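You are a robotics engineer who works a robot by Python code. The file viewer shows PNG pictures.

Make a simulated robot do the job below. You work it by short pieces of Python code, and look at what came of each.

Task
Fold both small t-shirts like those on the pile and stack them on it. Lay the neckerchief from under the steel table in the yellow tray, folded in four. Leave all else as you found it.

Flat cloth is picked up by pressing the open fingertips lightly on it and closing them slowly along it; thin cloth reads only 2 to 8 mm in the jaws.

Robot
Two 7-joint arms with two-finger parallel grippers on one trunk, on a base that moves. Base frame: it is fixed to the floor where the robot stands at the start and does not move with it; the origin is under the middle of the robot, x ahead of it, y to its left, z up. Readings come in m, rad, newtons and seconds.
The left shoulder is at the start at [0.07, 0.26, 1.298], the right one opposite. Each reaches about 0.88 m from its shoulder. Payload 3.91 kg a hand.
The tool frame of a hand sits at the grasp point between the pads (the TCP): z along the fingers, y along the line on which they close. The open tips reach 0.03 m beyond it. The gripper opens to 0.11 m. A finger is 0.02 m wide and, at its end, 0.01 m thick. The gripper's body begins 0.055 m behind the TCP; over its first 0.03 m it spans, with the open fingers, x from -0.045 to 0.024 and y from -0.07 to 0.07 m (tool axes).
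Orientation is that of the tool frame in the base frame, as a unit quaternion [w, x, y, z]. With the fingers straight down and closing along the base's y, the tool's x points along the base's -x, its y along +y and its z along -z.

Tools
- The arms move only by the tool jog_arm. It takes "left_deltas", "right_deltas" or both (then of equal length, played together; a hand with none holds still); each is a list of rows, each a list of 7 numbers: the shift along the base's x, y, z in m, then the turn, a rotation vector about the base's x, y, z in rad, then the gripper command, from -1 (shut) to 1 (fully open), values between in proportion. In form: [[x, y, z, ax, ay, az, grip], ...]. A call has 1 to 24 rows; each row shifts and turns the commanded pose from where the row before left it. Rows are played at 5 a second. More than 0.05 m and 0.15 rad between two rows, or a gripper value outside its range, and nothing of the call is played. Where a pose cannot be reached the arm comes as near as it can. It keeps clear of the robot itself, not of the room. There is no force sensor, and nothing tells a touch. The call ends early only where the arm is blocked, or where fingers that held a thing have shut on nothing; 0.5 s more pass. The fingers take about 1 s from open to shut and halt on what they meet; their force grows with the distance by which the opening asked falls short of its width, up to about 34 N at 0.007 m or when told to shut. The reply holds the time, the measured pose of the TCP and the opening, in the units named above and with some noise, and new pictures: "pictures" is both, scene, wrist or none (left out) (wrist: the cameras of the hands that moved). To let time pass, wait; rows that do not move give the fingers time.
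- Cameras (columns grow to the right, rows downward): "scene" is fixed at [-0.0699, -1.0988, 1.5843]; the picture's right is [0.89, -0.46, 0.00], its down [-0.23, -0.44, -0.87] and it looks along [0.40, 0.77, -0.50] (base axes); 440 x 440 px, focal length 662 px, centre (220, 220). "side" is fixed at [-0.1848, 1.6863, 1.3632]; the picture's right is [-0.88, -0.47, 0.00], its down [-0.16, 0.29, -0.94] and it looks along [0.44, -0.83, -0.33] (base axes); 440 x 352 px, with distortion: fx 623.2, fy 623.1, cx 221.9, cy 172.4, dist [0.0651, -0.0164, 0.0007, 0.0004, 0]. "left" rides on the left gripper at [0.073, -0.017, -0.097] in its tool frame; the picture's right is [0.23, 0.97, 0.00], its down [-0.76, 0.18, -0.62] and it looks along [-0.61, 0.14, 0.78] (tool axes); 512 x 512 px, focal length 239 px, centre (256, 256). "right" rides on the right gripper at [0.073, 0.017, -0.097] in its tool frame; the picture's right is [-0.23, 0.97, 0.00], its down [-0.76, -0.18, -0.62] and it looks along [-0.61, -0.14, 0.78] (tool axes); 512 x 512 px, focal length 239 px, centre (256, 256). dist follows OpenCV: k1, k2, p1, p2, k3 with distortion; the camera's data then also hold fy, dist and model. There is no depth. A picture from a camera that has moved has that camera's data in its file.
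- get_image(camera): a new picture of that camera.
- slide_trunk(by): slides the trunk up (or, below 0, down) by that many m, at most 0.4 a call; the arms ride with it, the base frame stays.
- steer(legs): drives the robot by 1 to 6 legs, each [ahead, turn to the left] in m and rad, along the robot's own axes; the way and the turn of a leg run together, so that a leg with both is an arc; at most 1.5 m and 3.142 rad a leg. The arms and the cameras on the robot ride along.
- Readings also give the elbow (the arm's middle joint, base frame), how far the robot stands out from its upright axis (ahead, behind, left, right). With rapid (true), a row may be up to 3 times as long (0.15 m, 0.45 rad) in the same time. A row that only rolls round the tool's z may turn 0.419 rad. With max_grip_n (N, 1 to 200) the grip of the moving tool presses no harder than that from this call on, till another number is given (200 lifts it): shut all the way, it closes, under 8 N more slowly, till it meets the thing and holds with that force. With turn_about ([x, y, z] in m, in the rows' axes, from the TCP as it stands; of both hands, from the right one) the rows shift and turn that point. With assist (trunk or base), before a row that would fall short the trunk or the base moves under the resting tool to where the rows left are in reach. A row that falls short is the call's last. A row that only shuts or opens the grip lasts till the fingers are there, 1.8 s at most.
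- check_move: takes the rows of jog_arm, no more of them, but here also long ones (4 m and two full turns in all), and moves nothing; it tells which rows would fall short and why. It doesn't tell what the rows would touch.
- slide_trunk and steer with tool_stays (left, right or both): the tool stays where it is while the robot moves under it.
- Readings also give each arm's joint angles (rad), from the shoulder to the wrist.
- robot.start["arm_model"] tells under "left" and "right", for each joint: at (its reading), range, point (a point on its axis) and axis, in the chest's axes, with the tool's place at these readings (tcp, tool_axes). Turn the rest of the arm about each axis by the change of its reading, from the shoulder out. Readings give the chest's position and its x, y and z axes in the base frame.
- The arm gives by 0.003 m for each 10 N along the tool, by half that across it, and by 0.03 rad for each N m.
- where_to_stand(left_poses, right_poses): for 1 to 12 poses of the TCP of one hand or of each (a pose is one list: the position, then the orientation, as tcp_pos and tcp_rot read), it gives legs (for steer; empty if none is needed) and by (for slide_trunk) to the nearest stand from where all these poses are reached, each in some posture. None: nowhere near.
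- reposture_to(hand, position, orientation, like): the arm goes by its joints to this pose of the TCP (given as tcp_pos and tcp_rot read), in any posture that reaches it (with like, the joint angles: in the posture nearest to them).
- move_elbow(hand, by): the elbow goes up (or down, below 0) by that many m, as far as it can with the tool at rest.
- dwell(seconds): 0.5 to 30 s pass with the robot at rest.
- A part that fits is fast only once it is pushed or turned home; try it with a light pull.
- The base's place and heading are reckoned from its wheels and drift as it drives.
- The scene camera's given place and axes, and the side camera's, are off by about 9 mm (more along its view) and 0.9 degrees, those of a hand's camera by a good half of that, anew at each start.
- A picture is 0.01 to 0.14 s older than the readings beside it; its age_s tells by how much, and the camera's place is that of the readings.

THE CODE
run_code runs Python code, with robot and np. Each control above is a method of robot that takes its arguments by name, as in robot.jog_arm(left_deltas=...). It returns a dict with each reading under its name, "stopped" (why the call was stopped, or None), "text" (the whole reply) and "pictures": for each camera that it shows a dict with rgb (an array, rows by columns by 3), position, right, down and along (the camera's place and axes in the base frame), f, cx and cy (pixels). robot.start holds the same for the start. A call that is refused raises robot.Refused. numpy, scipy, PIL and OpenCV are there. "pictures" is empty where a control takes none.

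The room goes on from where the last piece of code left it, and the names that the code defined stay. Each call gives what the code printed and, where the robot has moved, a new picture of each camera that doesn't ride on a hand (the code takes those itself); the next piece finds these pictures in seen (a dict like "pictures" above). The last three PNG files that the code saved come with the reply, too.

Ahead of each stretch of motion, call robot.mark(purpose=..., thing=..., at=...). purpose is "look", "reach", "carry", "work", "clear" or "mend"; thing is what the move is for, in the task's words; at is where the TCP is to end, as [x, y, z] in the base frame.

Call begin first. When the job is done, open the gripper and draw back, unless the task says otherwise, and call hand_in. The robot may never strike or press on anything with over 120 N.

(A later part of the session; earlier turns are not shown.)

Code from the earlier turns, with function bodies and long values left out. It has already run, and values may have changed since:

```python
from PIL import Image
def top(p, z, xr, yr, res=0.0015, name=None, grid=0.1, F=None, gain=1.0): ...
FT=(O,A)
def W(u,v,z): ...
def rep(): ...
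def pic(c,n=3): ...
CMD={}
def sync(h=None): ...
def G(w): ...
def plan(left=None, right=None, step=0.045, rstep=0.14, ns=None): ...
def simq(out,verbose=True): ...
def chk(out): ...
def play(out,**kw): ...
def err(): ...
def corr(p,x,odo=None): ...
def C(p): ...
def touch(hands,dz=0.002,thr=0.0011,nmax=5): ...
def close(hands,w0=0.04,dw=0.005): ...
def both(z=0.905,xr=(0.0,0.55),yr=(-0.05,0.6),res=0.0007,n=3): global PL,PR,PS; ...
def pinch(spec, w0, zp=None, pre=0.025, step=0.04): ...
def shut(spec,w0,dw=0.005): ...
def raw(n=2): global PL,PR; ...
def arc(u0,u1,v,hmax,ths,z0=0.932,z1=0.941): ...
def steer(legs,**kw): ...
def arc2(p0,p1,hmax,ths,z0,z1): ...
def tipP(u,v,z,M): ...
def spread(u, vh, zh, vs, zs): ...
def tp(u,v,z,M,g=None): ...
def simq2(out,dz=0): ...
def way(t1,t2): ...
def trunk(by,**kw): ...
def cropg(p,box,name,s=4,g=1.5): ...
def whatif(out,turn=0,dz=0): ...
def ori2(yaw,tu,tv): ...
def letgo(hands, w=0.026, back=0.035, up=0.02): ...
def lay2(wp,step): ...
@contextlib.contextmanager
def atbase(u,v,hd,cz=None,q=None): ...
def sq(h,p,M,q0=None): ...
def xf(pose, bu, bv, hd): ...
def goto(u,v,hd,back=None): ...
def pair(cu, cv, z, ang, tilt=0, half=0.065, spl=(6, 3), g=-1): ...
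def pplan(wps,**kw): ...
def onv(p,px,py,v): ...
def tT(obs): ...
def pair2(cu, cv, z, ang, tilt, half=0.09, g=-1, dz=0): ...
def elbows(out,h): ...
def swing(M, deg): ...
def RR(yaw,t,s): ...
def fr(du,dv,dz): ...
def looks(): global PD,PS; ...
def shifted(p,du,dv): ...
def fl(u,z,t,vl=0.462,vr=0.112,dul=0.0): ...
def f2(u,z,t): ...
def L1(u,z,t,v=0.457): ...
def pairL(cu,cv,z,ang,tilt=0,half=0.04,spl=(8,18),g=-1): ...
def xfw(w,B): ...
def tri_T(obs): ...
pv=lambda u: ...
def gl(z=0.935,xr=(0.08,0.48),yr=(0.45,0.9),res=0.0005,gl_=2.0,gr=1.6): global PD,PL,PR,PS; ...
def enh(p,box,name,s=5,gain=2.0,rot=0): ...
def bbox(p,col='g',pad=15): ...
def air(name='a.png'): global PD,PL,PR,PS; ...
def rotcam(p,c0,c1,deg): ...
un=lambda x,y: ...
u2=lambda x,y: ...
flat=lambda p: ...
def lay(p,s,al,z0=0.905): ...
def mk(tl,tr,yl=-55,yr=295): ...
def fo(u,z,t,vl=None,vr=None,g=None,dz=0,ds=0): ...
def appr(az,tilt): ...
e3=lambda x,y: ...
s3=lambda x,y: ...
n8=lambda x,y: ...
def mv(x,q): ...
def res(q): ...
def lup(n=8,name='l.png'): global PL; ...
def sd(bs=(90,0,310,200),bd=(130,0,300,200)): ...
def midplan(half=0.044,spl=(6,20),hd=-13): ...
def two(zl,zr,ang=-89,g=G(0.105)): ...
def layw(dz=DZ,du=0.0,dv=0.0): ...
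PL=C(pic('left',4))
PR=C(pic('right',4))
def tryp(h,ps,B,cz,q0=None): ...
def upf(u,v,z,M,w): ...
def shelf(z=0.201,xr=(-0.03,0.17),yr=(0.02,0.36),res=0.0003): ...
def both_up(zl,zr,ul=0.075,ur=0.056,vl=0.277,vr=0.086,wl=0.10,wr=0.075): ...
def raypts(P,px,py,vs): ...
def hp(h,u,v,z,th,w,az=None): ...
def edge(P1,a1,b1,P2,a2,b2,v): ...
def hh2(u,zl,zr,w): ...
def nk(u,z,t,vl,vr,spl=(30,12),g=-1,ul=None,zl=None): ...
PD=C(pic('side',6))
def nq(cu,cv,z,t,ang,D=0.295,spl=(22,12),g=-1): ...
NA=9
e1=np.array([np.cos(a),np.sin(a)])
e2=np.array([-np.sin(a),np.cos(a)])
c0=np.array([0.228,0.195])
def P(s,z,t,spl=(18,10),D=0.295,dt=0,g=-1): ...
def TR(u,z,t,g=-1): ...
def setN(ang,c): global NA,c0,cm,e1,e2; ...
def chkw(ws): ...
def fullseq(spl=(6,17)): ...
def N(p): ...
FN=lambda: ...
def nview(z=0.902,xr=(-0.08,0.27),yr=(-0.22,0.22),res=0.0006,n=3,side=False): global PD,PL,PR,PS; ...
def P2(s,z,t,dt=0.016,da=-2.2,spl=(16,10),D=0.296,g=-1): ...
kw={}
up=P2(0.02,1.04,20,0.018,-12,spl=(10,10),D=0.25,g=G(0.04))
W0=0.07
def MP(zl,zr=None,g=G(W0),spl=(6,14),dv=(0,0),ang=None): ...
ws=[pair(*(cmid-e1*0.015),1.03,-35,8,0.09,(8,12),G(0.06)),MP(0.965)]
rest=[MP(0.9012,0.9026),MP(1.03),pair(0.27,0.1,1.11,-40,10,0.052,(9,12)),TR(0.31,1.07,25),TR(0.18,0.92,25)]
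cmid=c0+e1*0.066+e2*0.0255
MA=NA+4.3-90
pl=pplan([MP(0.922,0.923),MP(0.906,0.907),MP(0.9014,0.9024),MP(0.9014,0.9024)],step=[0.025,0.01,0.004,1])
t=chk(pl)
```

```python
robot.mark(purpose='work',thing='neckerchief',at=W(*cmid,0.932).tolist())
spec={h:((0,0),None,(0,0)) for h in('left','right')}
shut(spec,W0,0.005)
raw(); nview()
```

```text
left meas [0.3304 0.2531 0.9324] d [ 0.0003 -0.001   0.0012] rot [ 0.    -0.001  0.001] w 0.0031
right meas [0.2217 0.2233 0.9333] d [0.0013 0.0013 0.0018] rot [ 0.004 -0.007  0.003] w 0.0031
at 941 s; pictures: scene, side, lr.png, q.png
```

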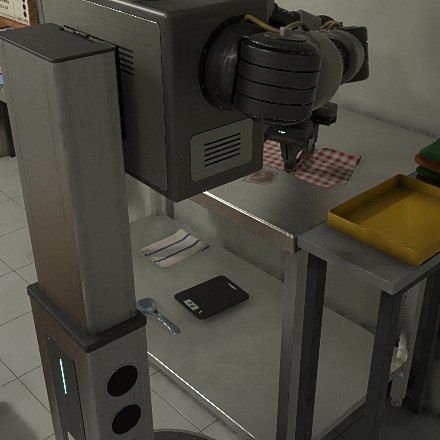

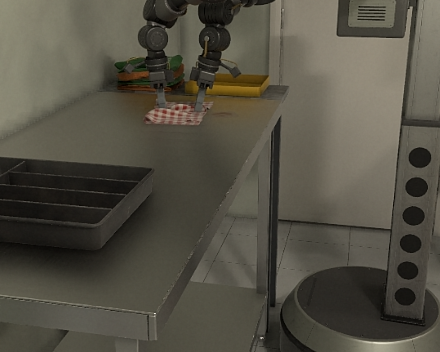

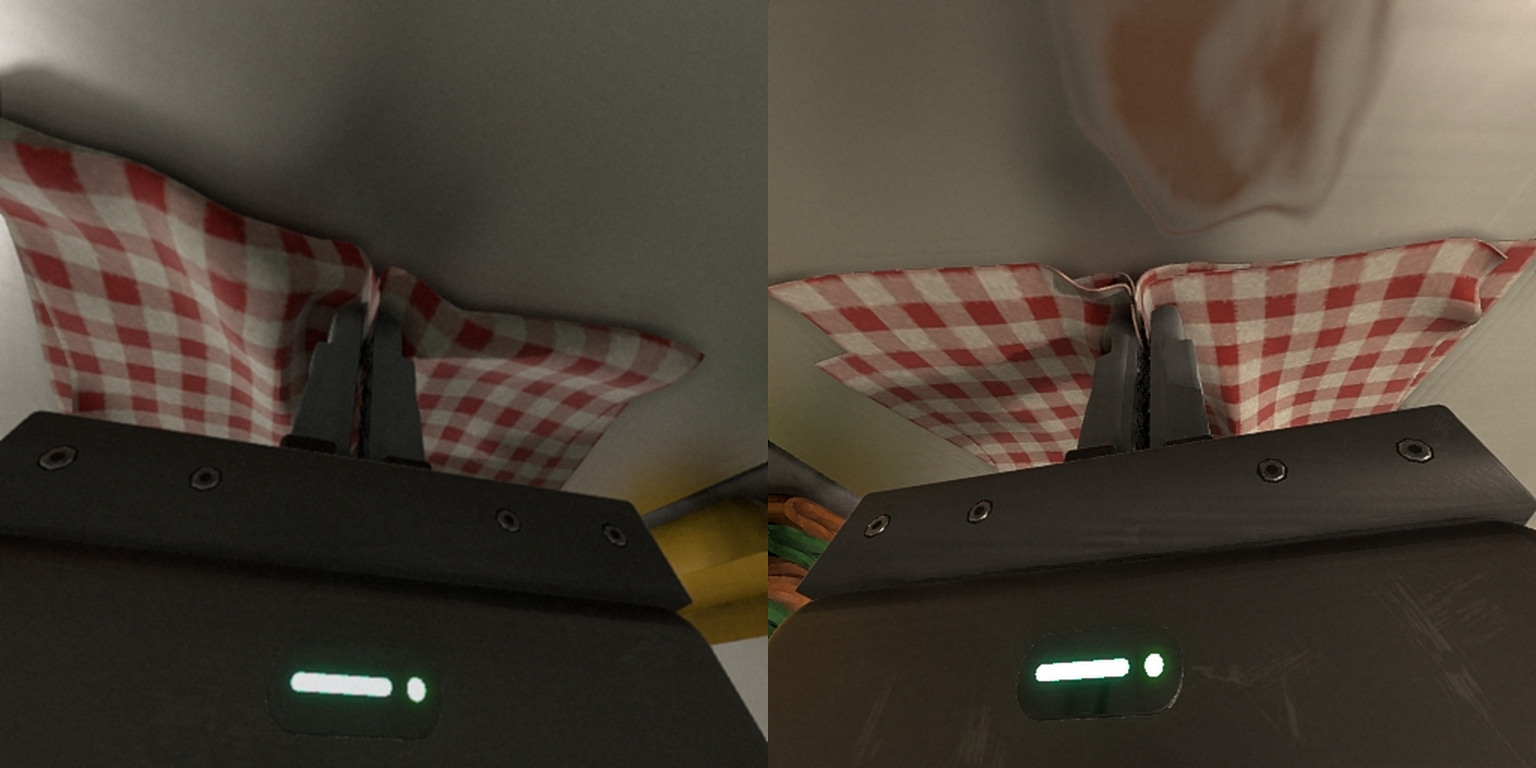

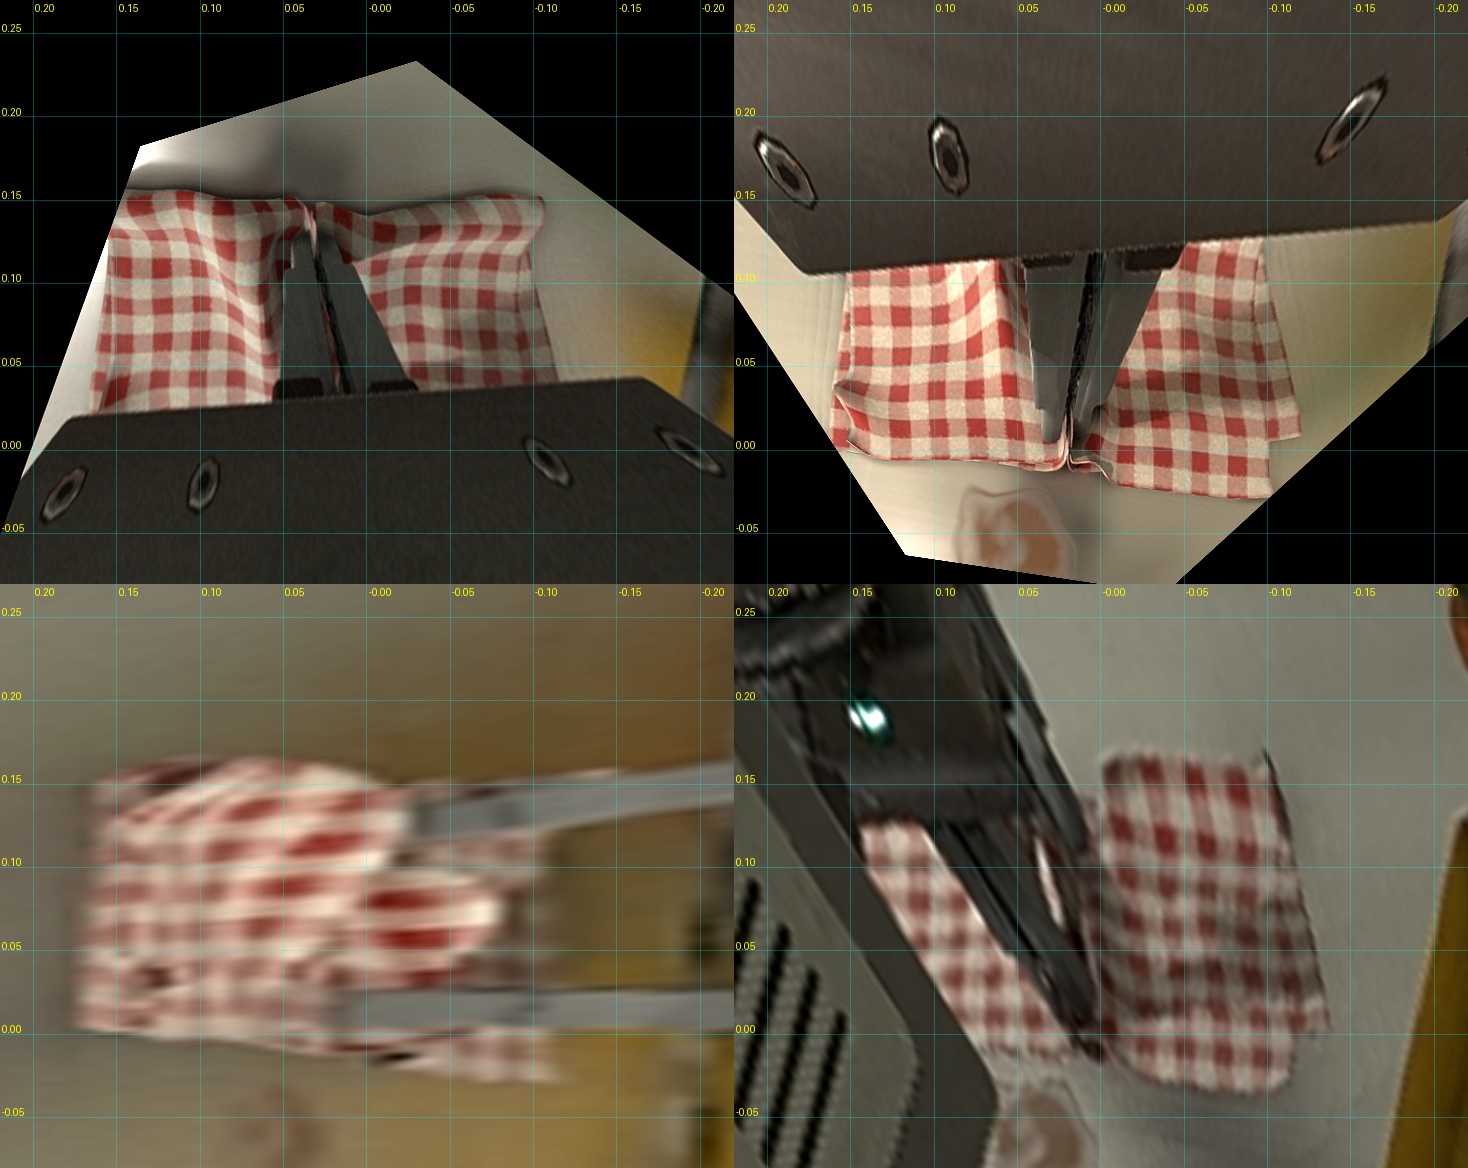

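```python
robot.mark(purpose='carry',thing='neckerchief',at=W(0.27,0.1,1.14).tolist())
ws=[MP(0.97,g=-1),MP(1.045,g=-1,dv=(0,-0.015),ang=MA+6),pair(0.275,0.11,1.11,-38,10,0.052,(9,12))]
pl=pplan(ws,step=[0.016,0.02,0.025],rstep=0.09); t=chk(pl)
if 'every' in t: play(pl); err()
looks()
```

```text
check: every row is in reach
left meas [0.3079 0.1583 1.1379] d [ 0.002   0.0004 -0.0013] rot [-0.001  0.    -0.004] w 0.0031
right meas [0.2362 0.0689 1.1393] d [0.0011 0.0016 0.0004] rot [-0.     0.004 -0.004] w 0.0031
at 945 s; pictures: scene, side, s.png, d.png, lr.png
```

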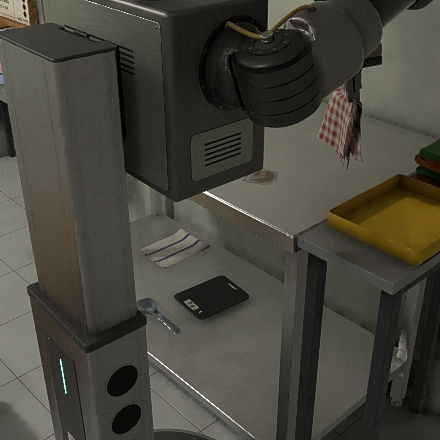

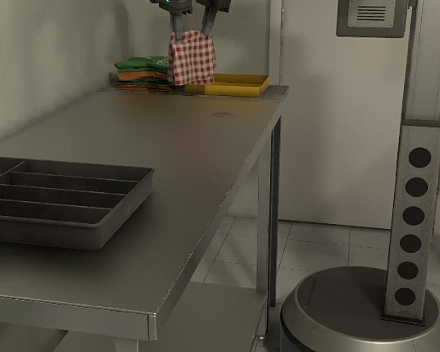

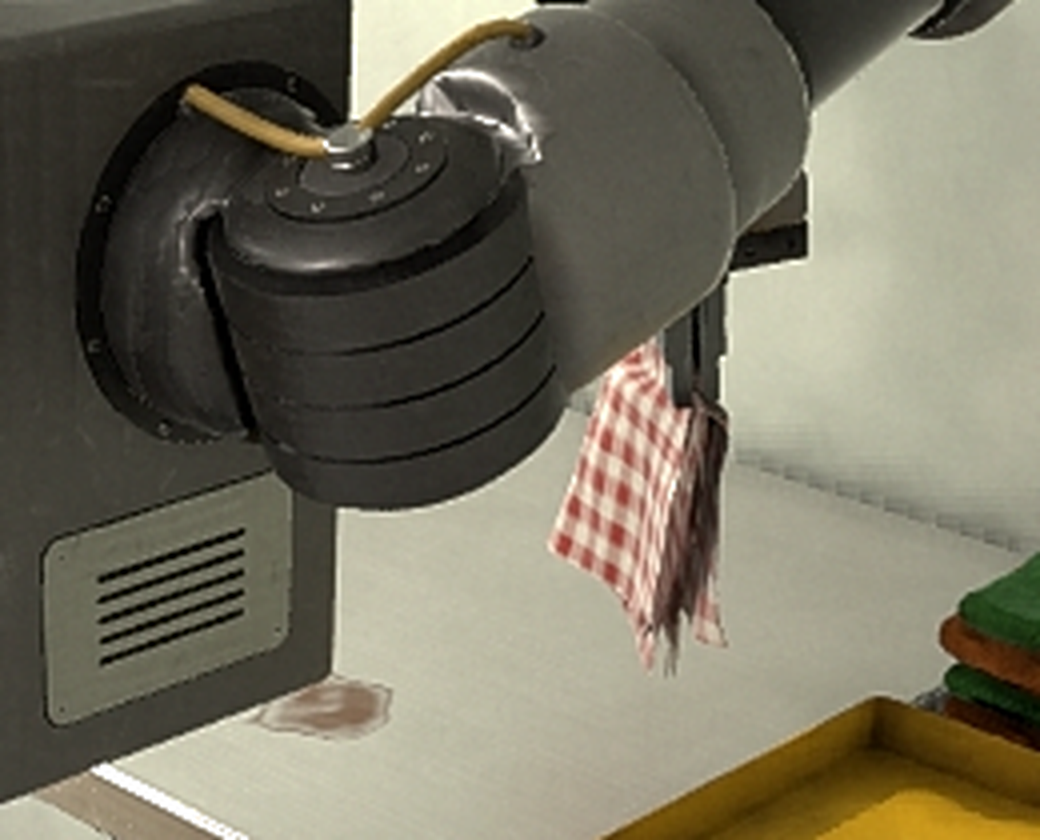

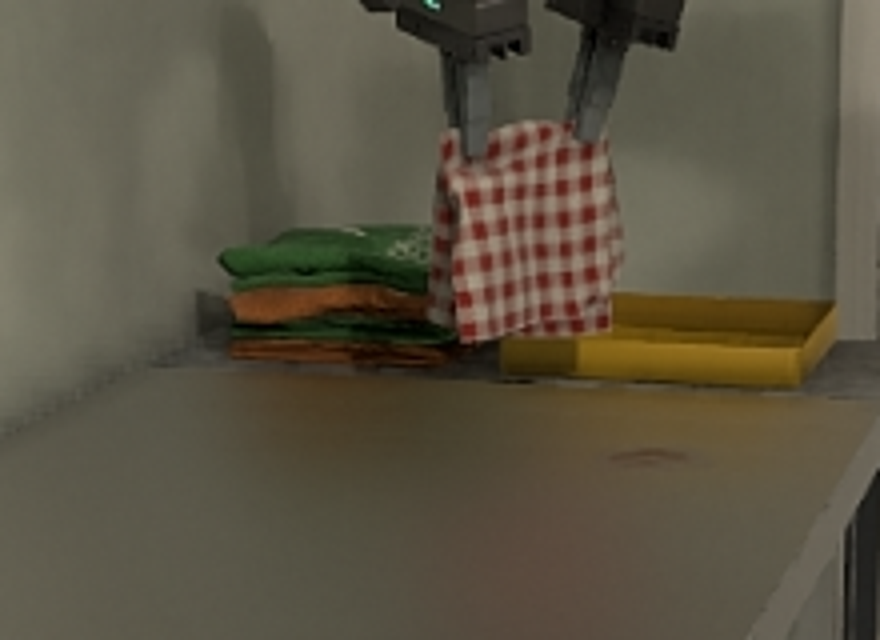

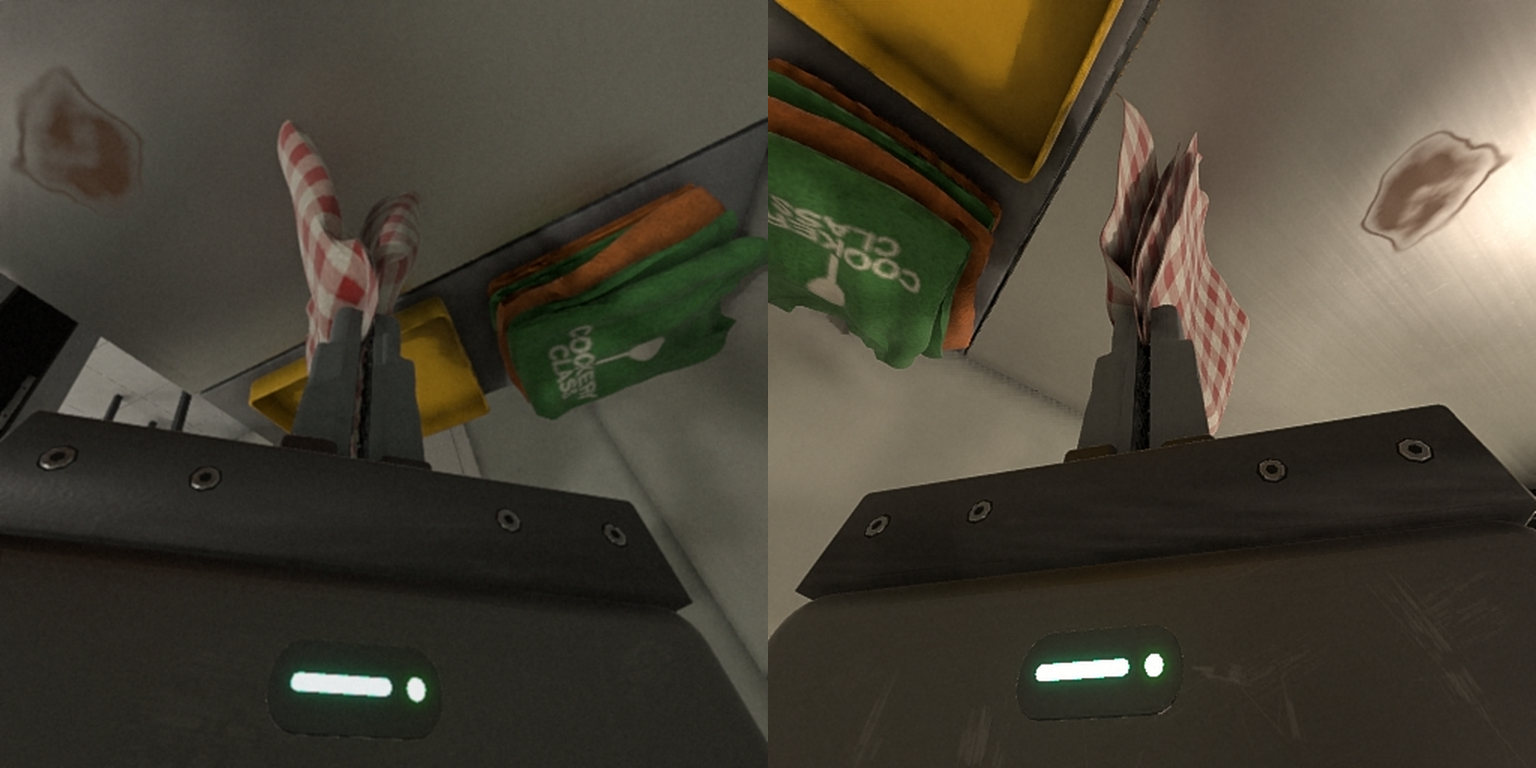

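```python
robot.mark(purpose='carry',thing='neckerchief',at=W(0.17,-0.118,0.945).tolist())
def TR(u,z,t,v=-0.118,ang=0,g=-1): return pair(u,v,z,ang,t,0.052,(10,10),g)
pl=pplan([TR(0.255,1.10,24,-0.11)],step=0.025,rstep=0.09); t=chk(pl)
if 'every' in t: play(pl); err(); rep()
raw(4)
PS=C(pic('scene',4))
ims=[top(P_,z,(0.03,0.40),(-0.27,0.03),res=0.0006,F=FT,grid=0.05,gain=1.4) for z in(0.903,0.938) for P_ in(PL,PR,PS)]
wd,hh=ims[0].size
im=Image.new('RGB',(wd*3,hh*2))
for i,x in enumerate(ims): im.paste(x,((i%3)*wd,(i//3)*hh))
im.save('q.png')
PD=C(pic('side',6)); enh(PD,(140,0,290,110),'d.png',7)
```

```text
check: every row is in reach
left meas [ 0.2432 -0.054   1.1259] d [ 0.0002 -0.0012 -0.0011] rot [-0.001  0.001 -0.005] w 0.0031
right meas [ 0.2429 -0.1669  1.1266] d [-0.0001  0.0003 -0.0004] rot [-0.002  0.001 -0.001] w 0.0031
t 948.5 base T [-0.308  0.091] hd -0.037 chest z 1.3216
left [ 0.2432 -0.054   1.1259] w 0.0031 q [ 1.81 -0.22 -1.74  1.36 -1.24 -0.15  1.59] elb [0.12 0.22 1.4 ]
right [ 0.2429 -0.1669  1.1266] w 0.0031 q [ 1.96  0.72 -1.99  2.   -1.   -0.13  1.18] elb [ 0.02 -0.41  1.42]
at 949 s; pictures: scene, side, lr.png, q.png, d.png
```

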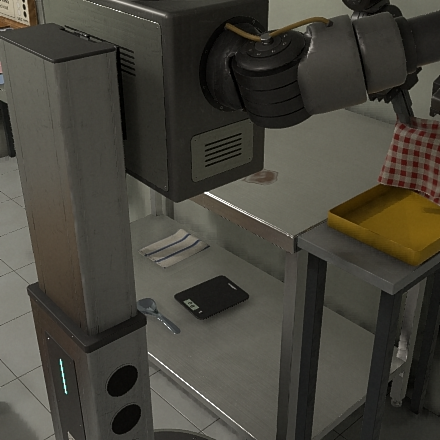

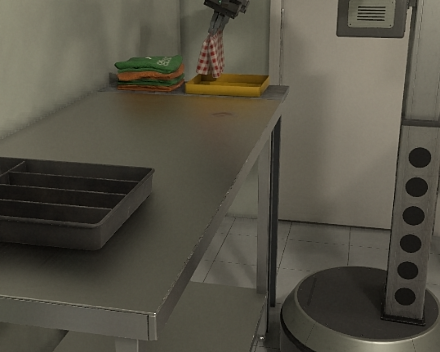

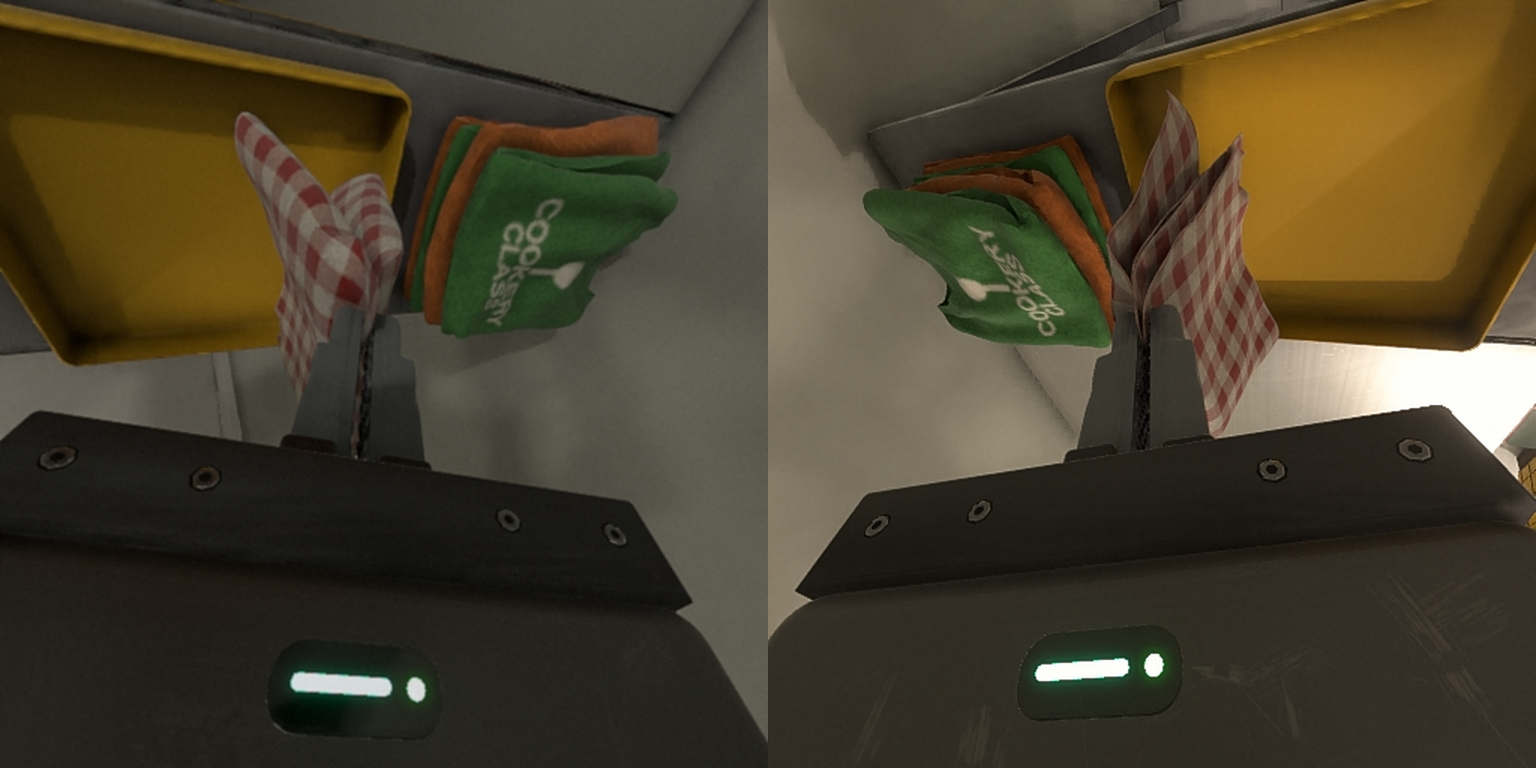

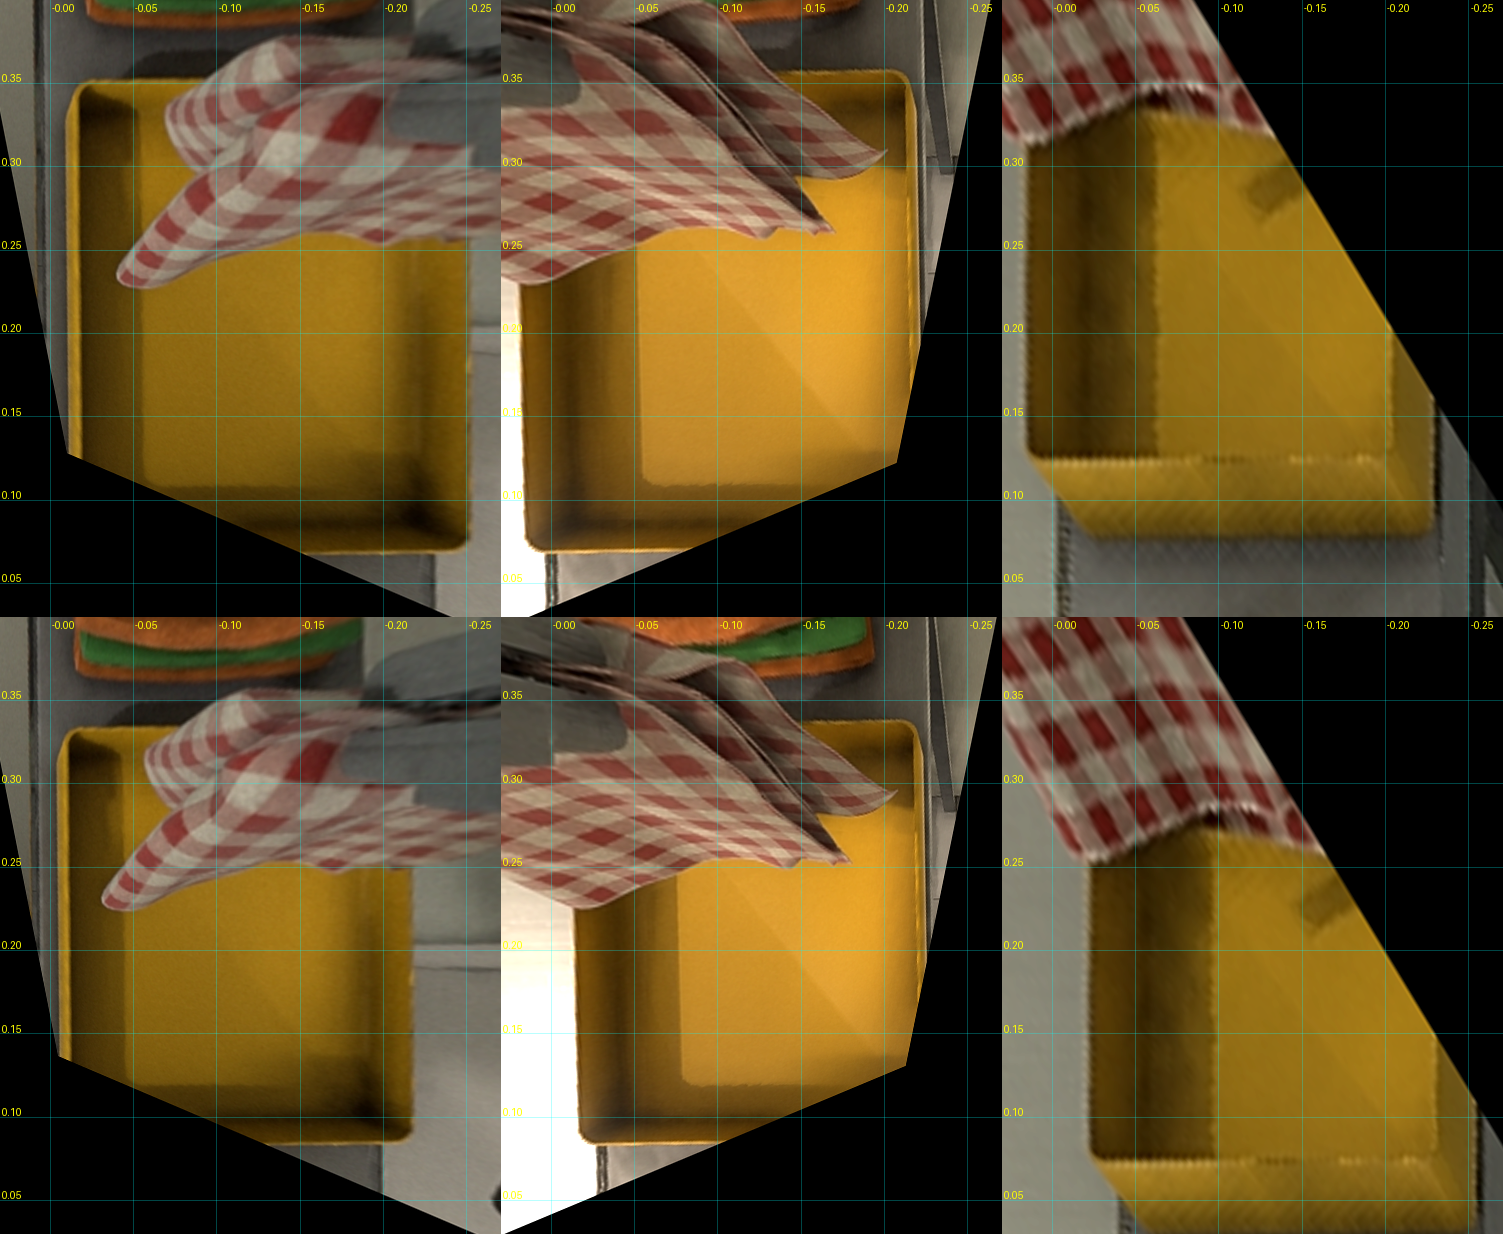

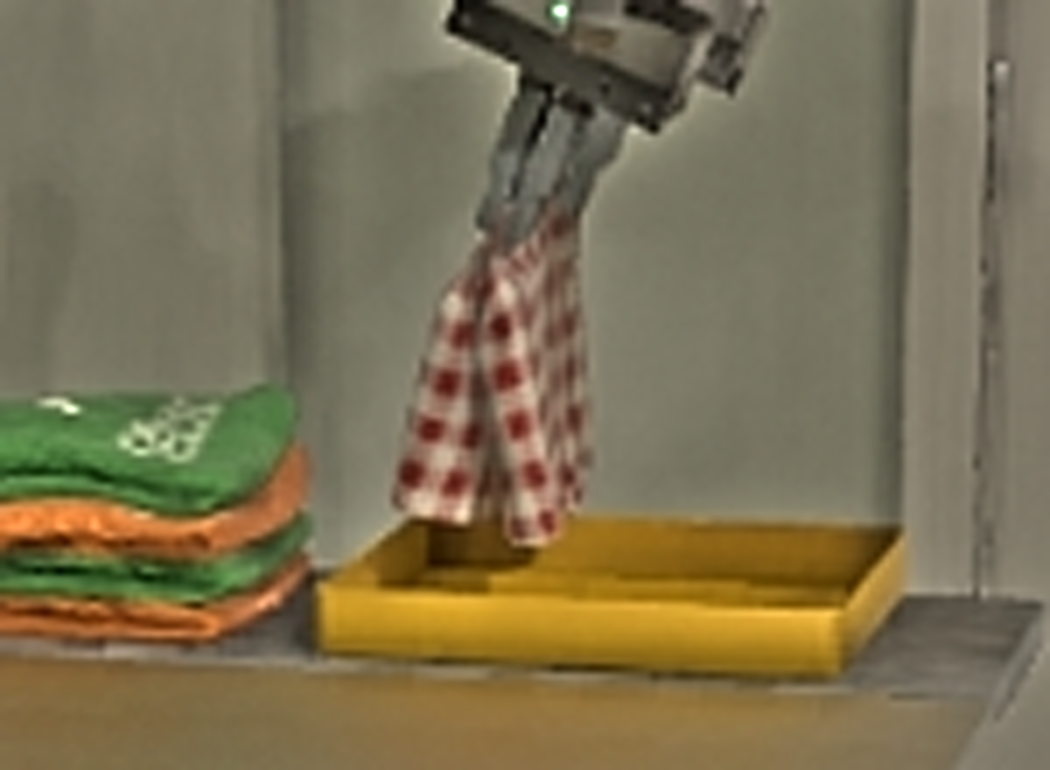

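```python
print('near L',tT([(PL,240/1.5,115/1.5),(PR,511/1.5,335/1.5)]))
print('far R',tT([(PR,402/1.5,92/1.5),(PL,300/1.5,392/1.5)]))
print('near R',tT([(PR,473/1.5,134/1.5),(PL,279/1.5,345/1.5)]))
VT=-0.113
ws=[TR(0.287,1.075,48,VT,0.7)]
rest=[TR(0.28,1.04,50,VT,0.7),TR(0.255,1.018,48,VT,0.7),TR(0.222,0.988,42,VT,0.7),TR(0.19,0.955,35,VT,0.7),TR(0.166,0.928,31,VT,0.7),TR(0.158,0.918,30,VT,0.7)]
chkw(ws+rest)
pl=pplan(ws,step=0.02,rstep=0.08); t=chk(pl)
if 'every' in t: play(pl); err()
raw(3)
PD=C(pic('side',6)); enh(PD,(140,0,290,110),'d.png',7)
PS=C(pic('scene',4)); enh(PS,(310,100,440,280),'s.png',5)
```

```text
near L (array([ 0.225, -0.029,  0.95 ]), [0.0013, 0.0013])
far R (array([ 0.263, -0.218,  1.   ]), [0.0068, 0.0068])
near R (array([ 0.245, -0.188,  0.967]), [0.0011, 0.0011])
every row is in reach
check: every row is in reach
left meas [ 0.2657 -0.0566  1.094 ] d [ 0.0014 -0.0005 -0.0008] rot [-0.002 -0.    -0.001] w 0.0031
right meas [ 0.2669 -0.169   1.0943] d [ 0.0012  0.0015 -0.0005] rot [-0.001  0.002 -0.001] w 0.0031
at 952 s; pictures: scene, side, lr.png, d.png, s.png
```

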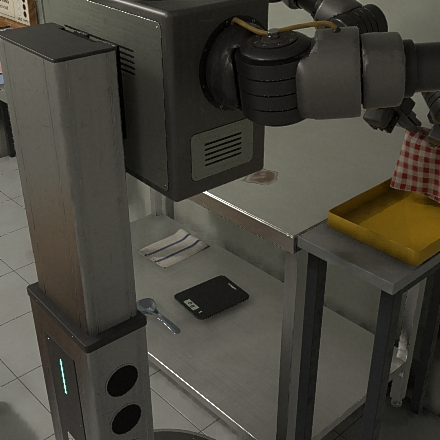

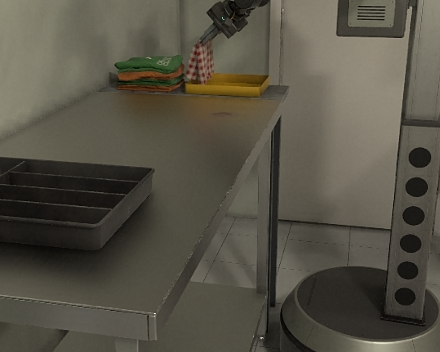

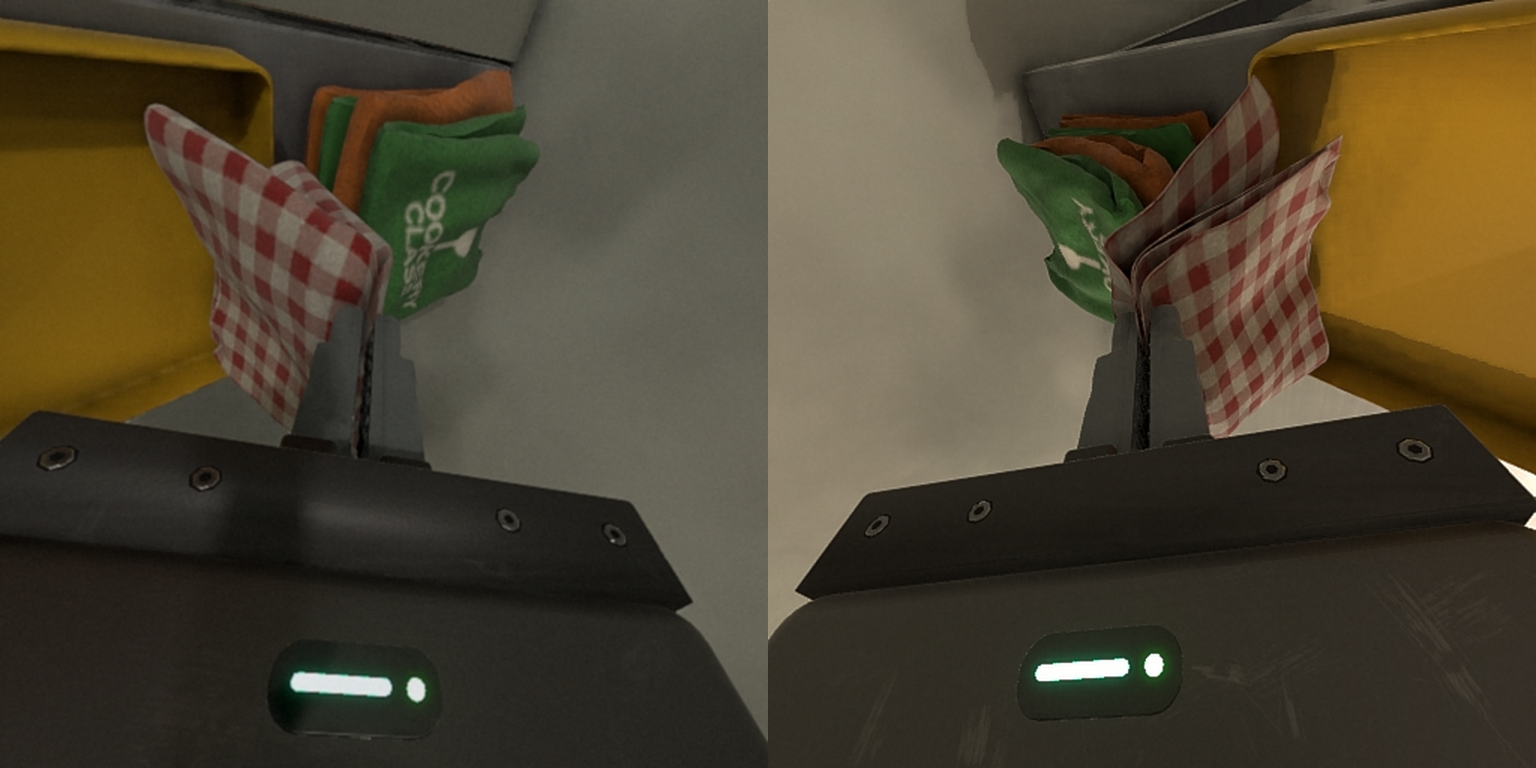

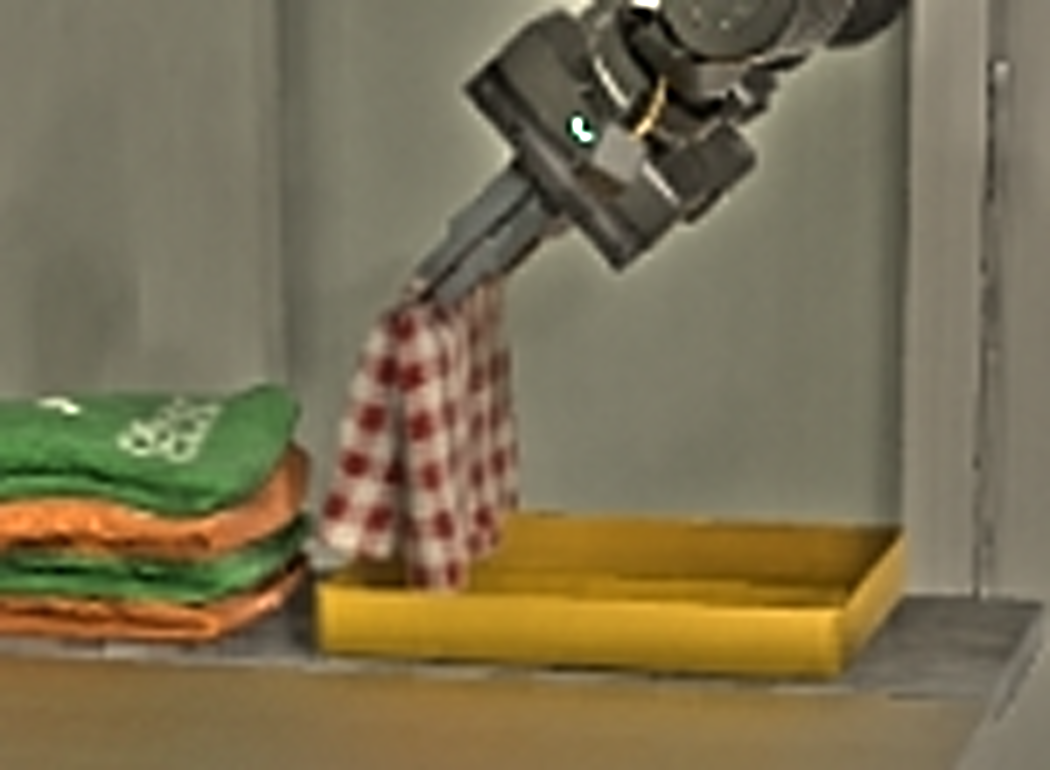

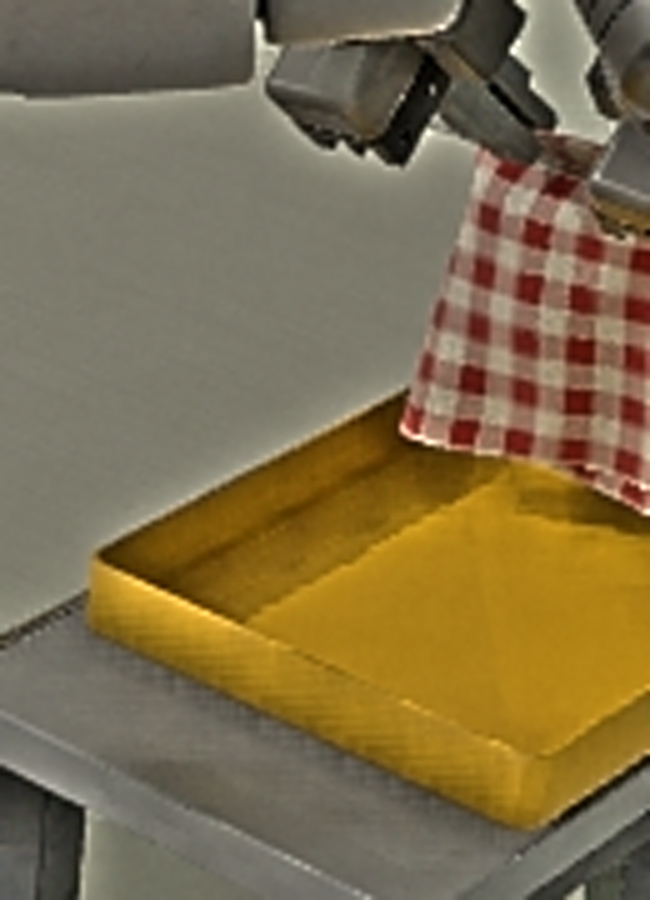

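```python
VT=-0.111
rest=[TR(0.276,1.057,50,VT,0.7),TR(0.267,1.036,51,VT,0.7),TR(0.246,1.015,48,VT,0.7),TR(0.215,0.986,42,VT,0.7),TR(0.184,0.954,35,VT,0.7),TR(0.161,0.929,31,VT,0.7),TR(0.152,0.92,30,VT,0.7)]
pl=pplan(rest,step=0.014,rstep=0.07); t=chk(pl)
if 'every' in t: play(pl); err()
raw(3)
PD=C(pic('side',6)); enh(PD,(140,0,290,110),'d.png',7)
PS=C(pic('scene',4)); enh(PS,(310,100,440,280),'s.png',5)
```

```text
check: every row is in reach
left meas [ 0.1372 -0.0546  0.9456] d [ 0.0007 -0.0006  0.    ] rot [-0.003  0.    -0.006] w 0.0034
right meas [ 0.1383 -0.1668  0.9457] d [0.0004 0.0016 0.0001] rot [ 0.002  0.003 -0.001] w 0.0031
at 956 s; pictures: scene, side, lr.png, d.png, s.png
```

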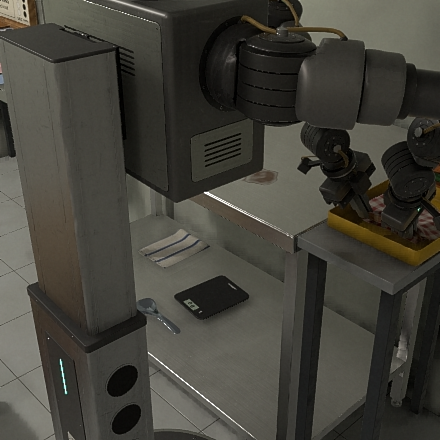

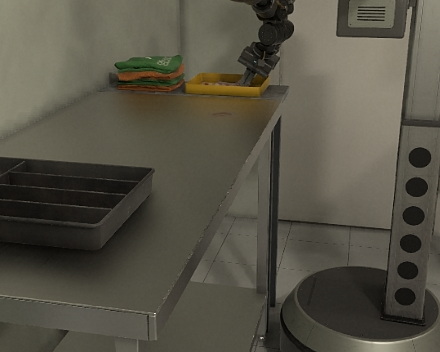

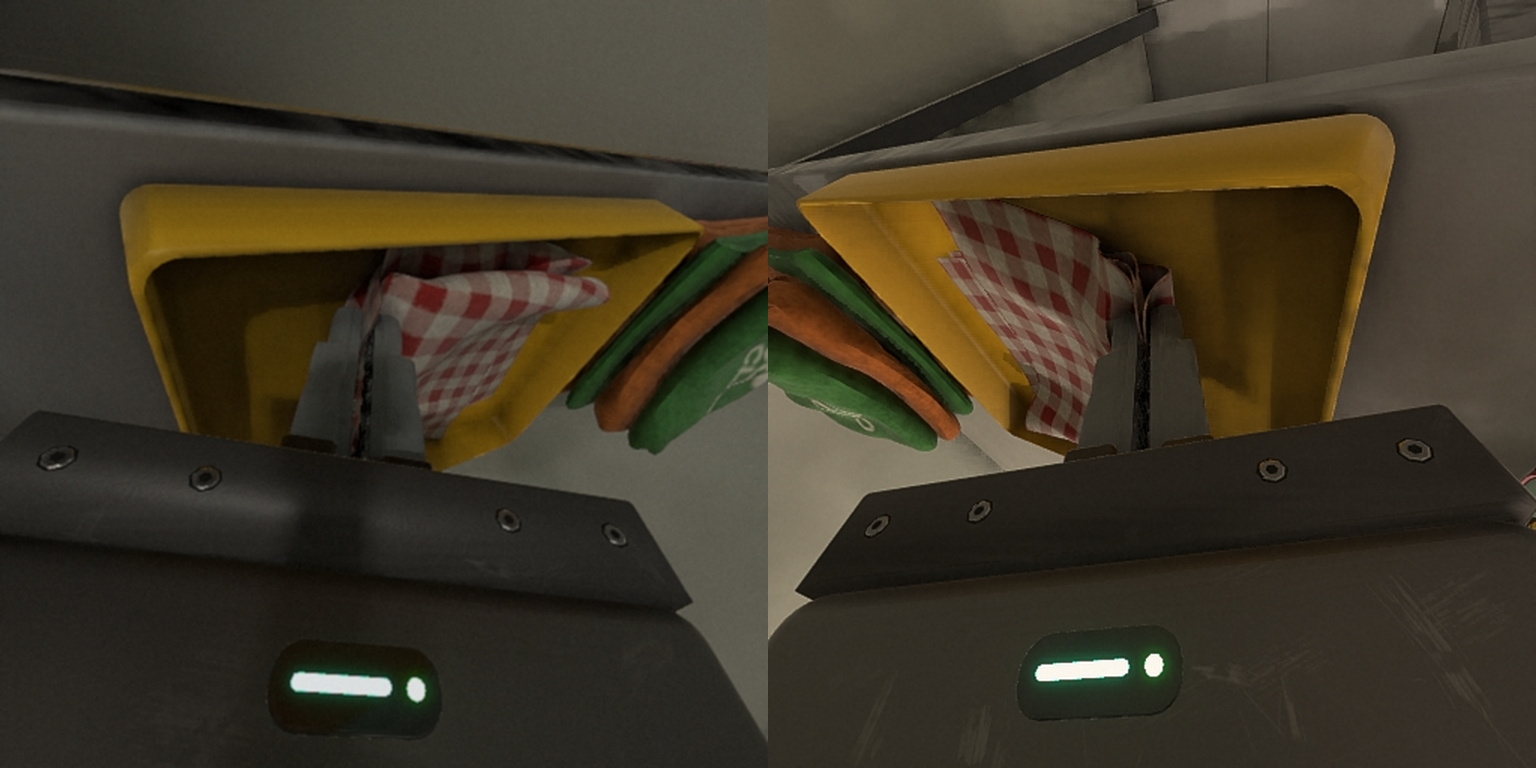

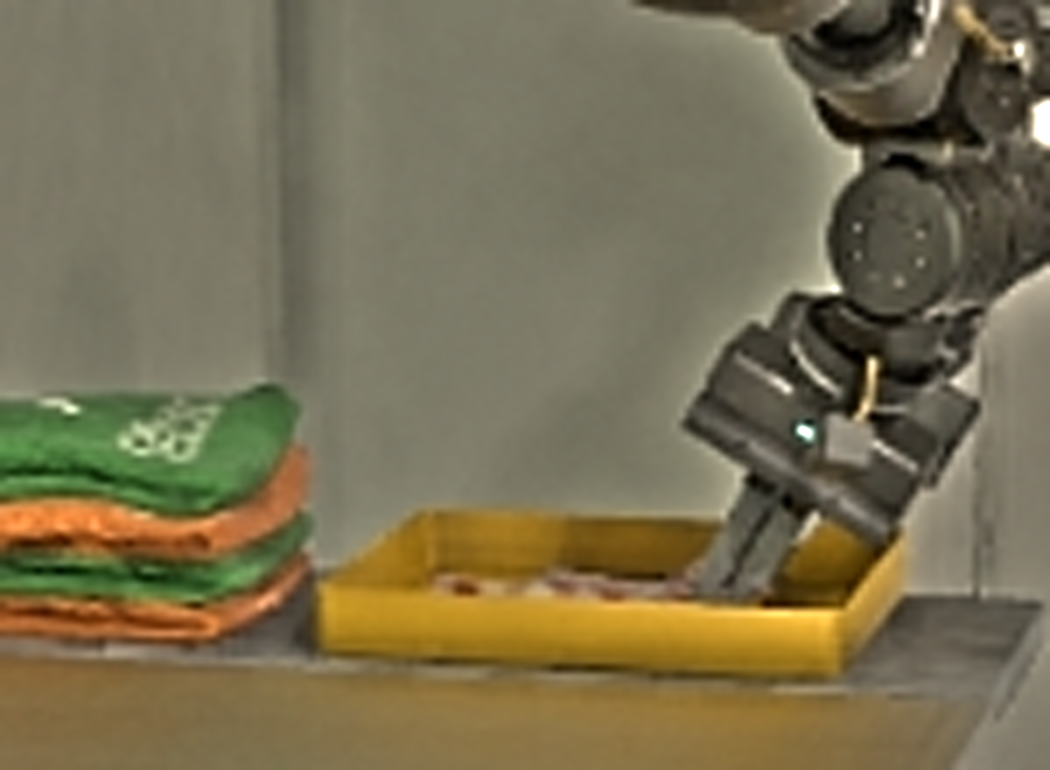

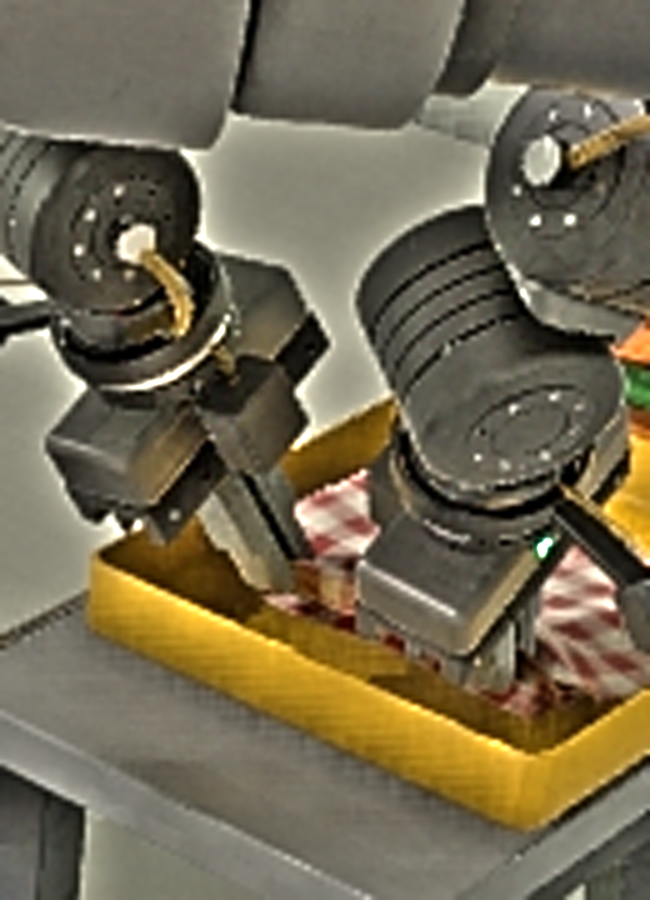

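```python
enh(PL,(200,140,430,310),'l.png',6); enh(PR,(90,115,320,310),'r.png',6)
ims=[top(P_,0.906,(0.06,0.36),(-0.24,0.01),res=0.0004,F=FT,grid=0.05,gain=1.7) for P_ in(PL,PR)]
wd,hh=ims[0].size
im=Image.new('RGB',(wd*2,hh))
for i,x in enumerate(ims): im.paste(x,(i*wd,0))
im.save('q.png')
```

```text
at 956 s; pictures: l.png, r.png, q.png
```

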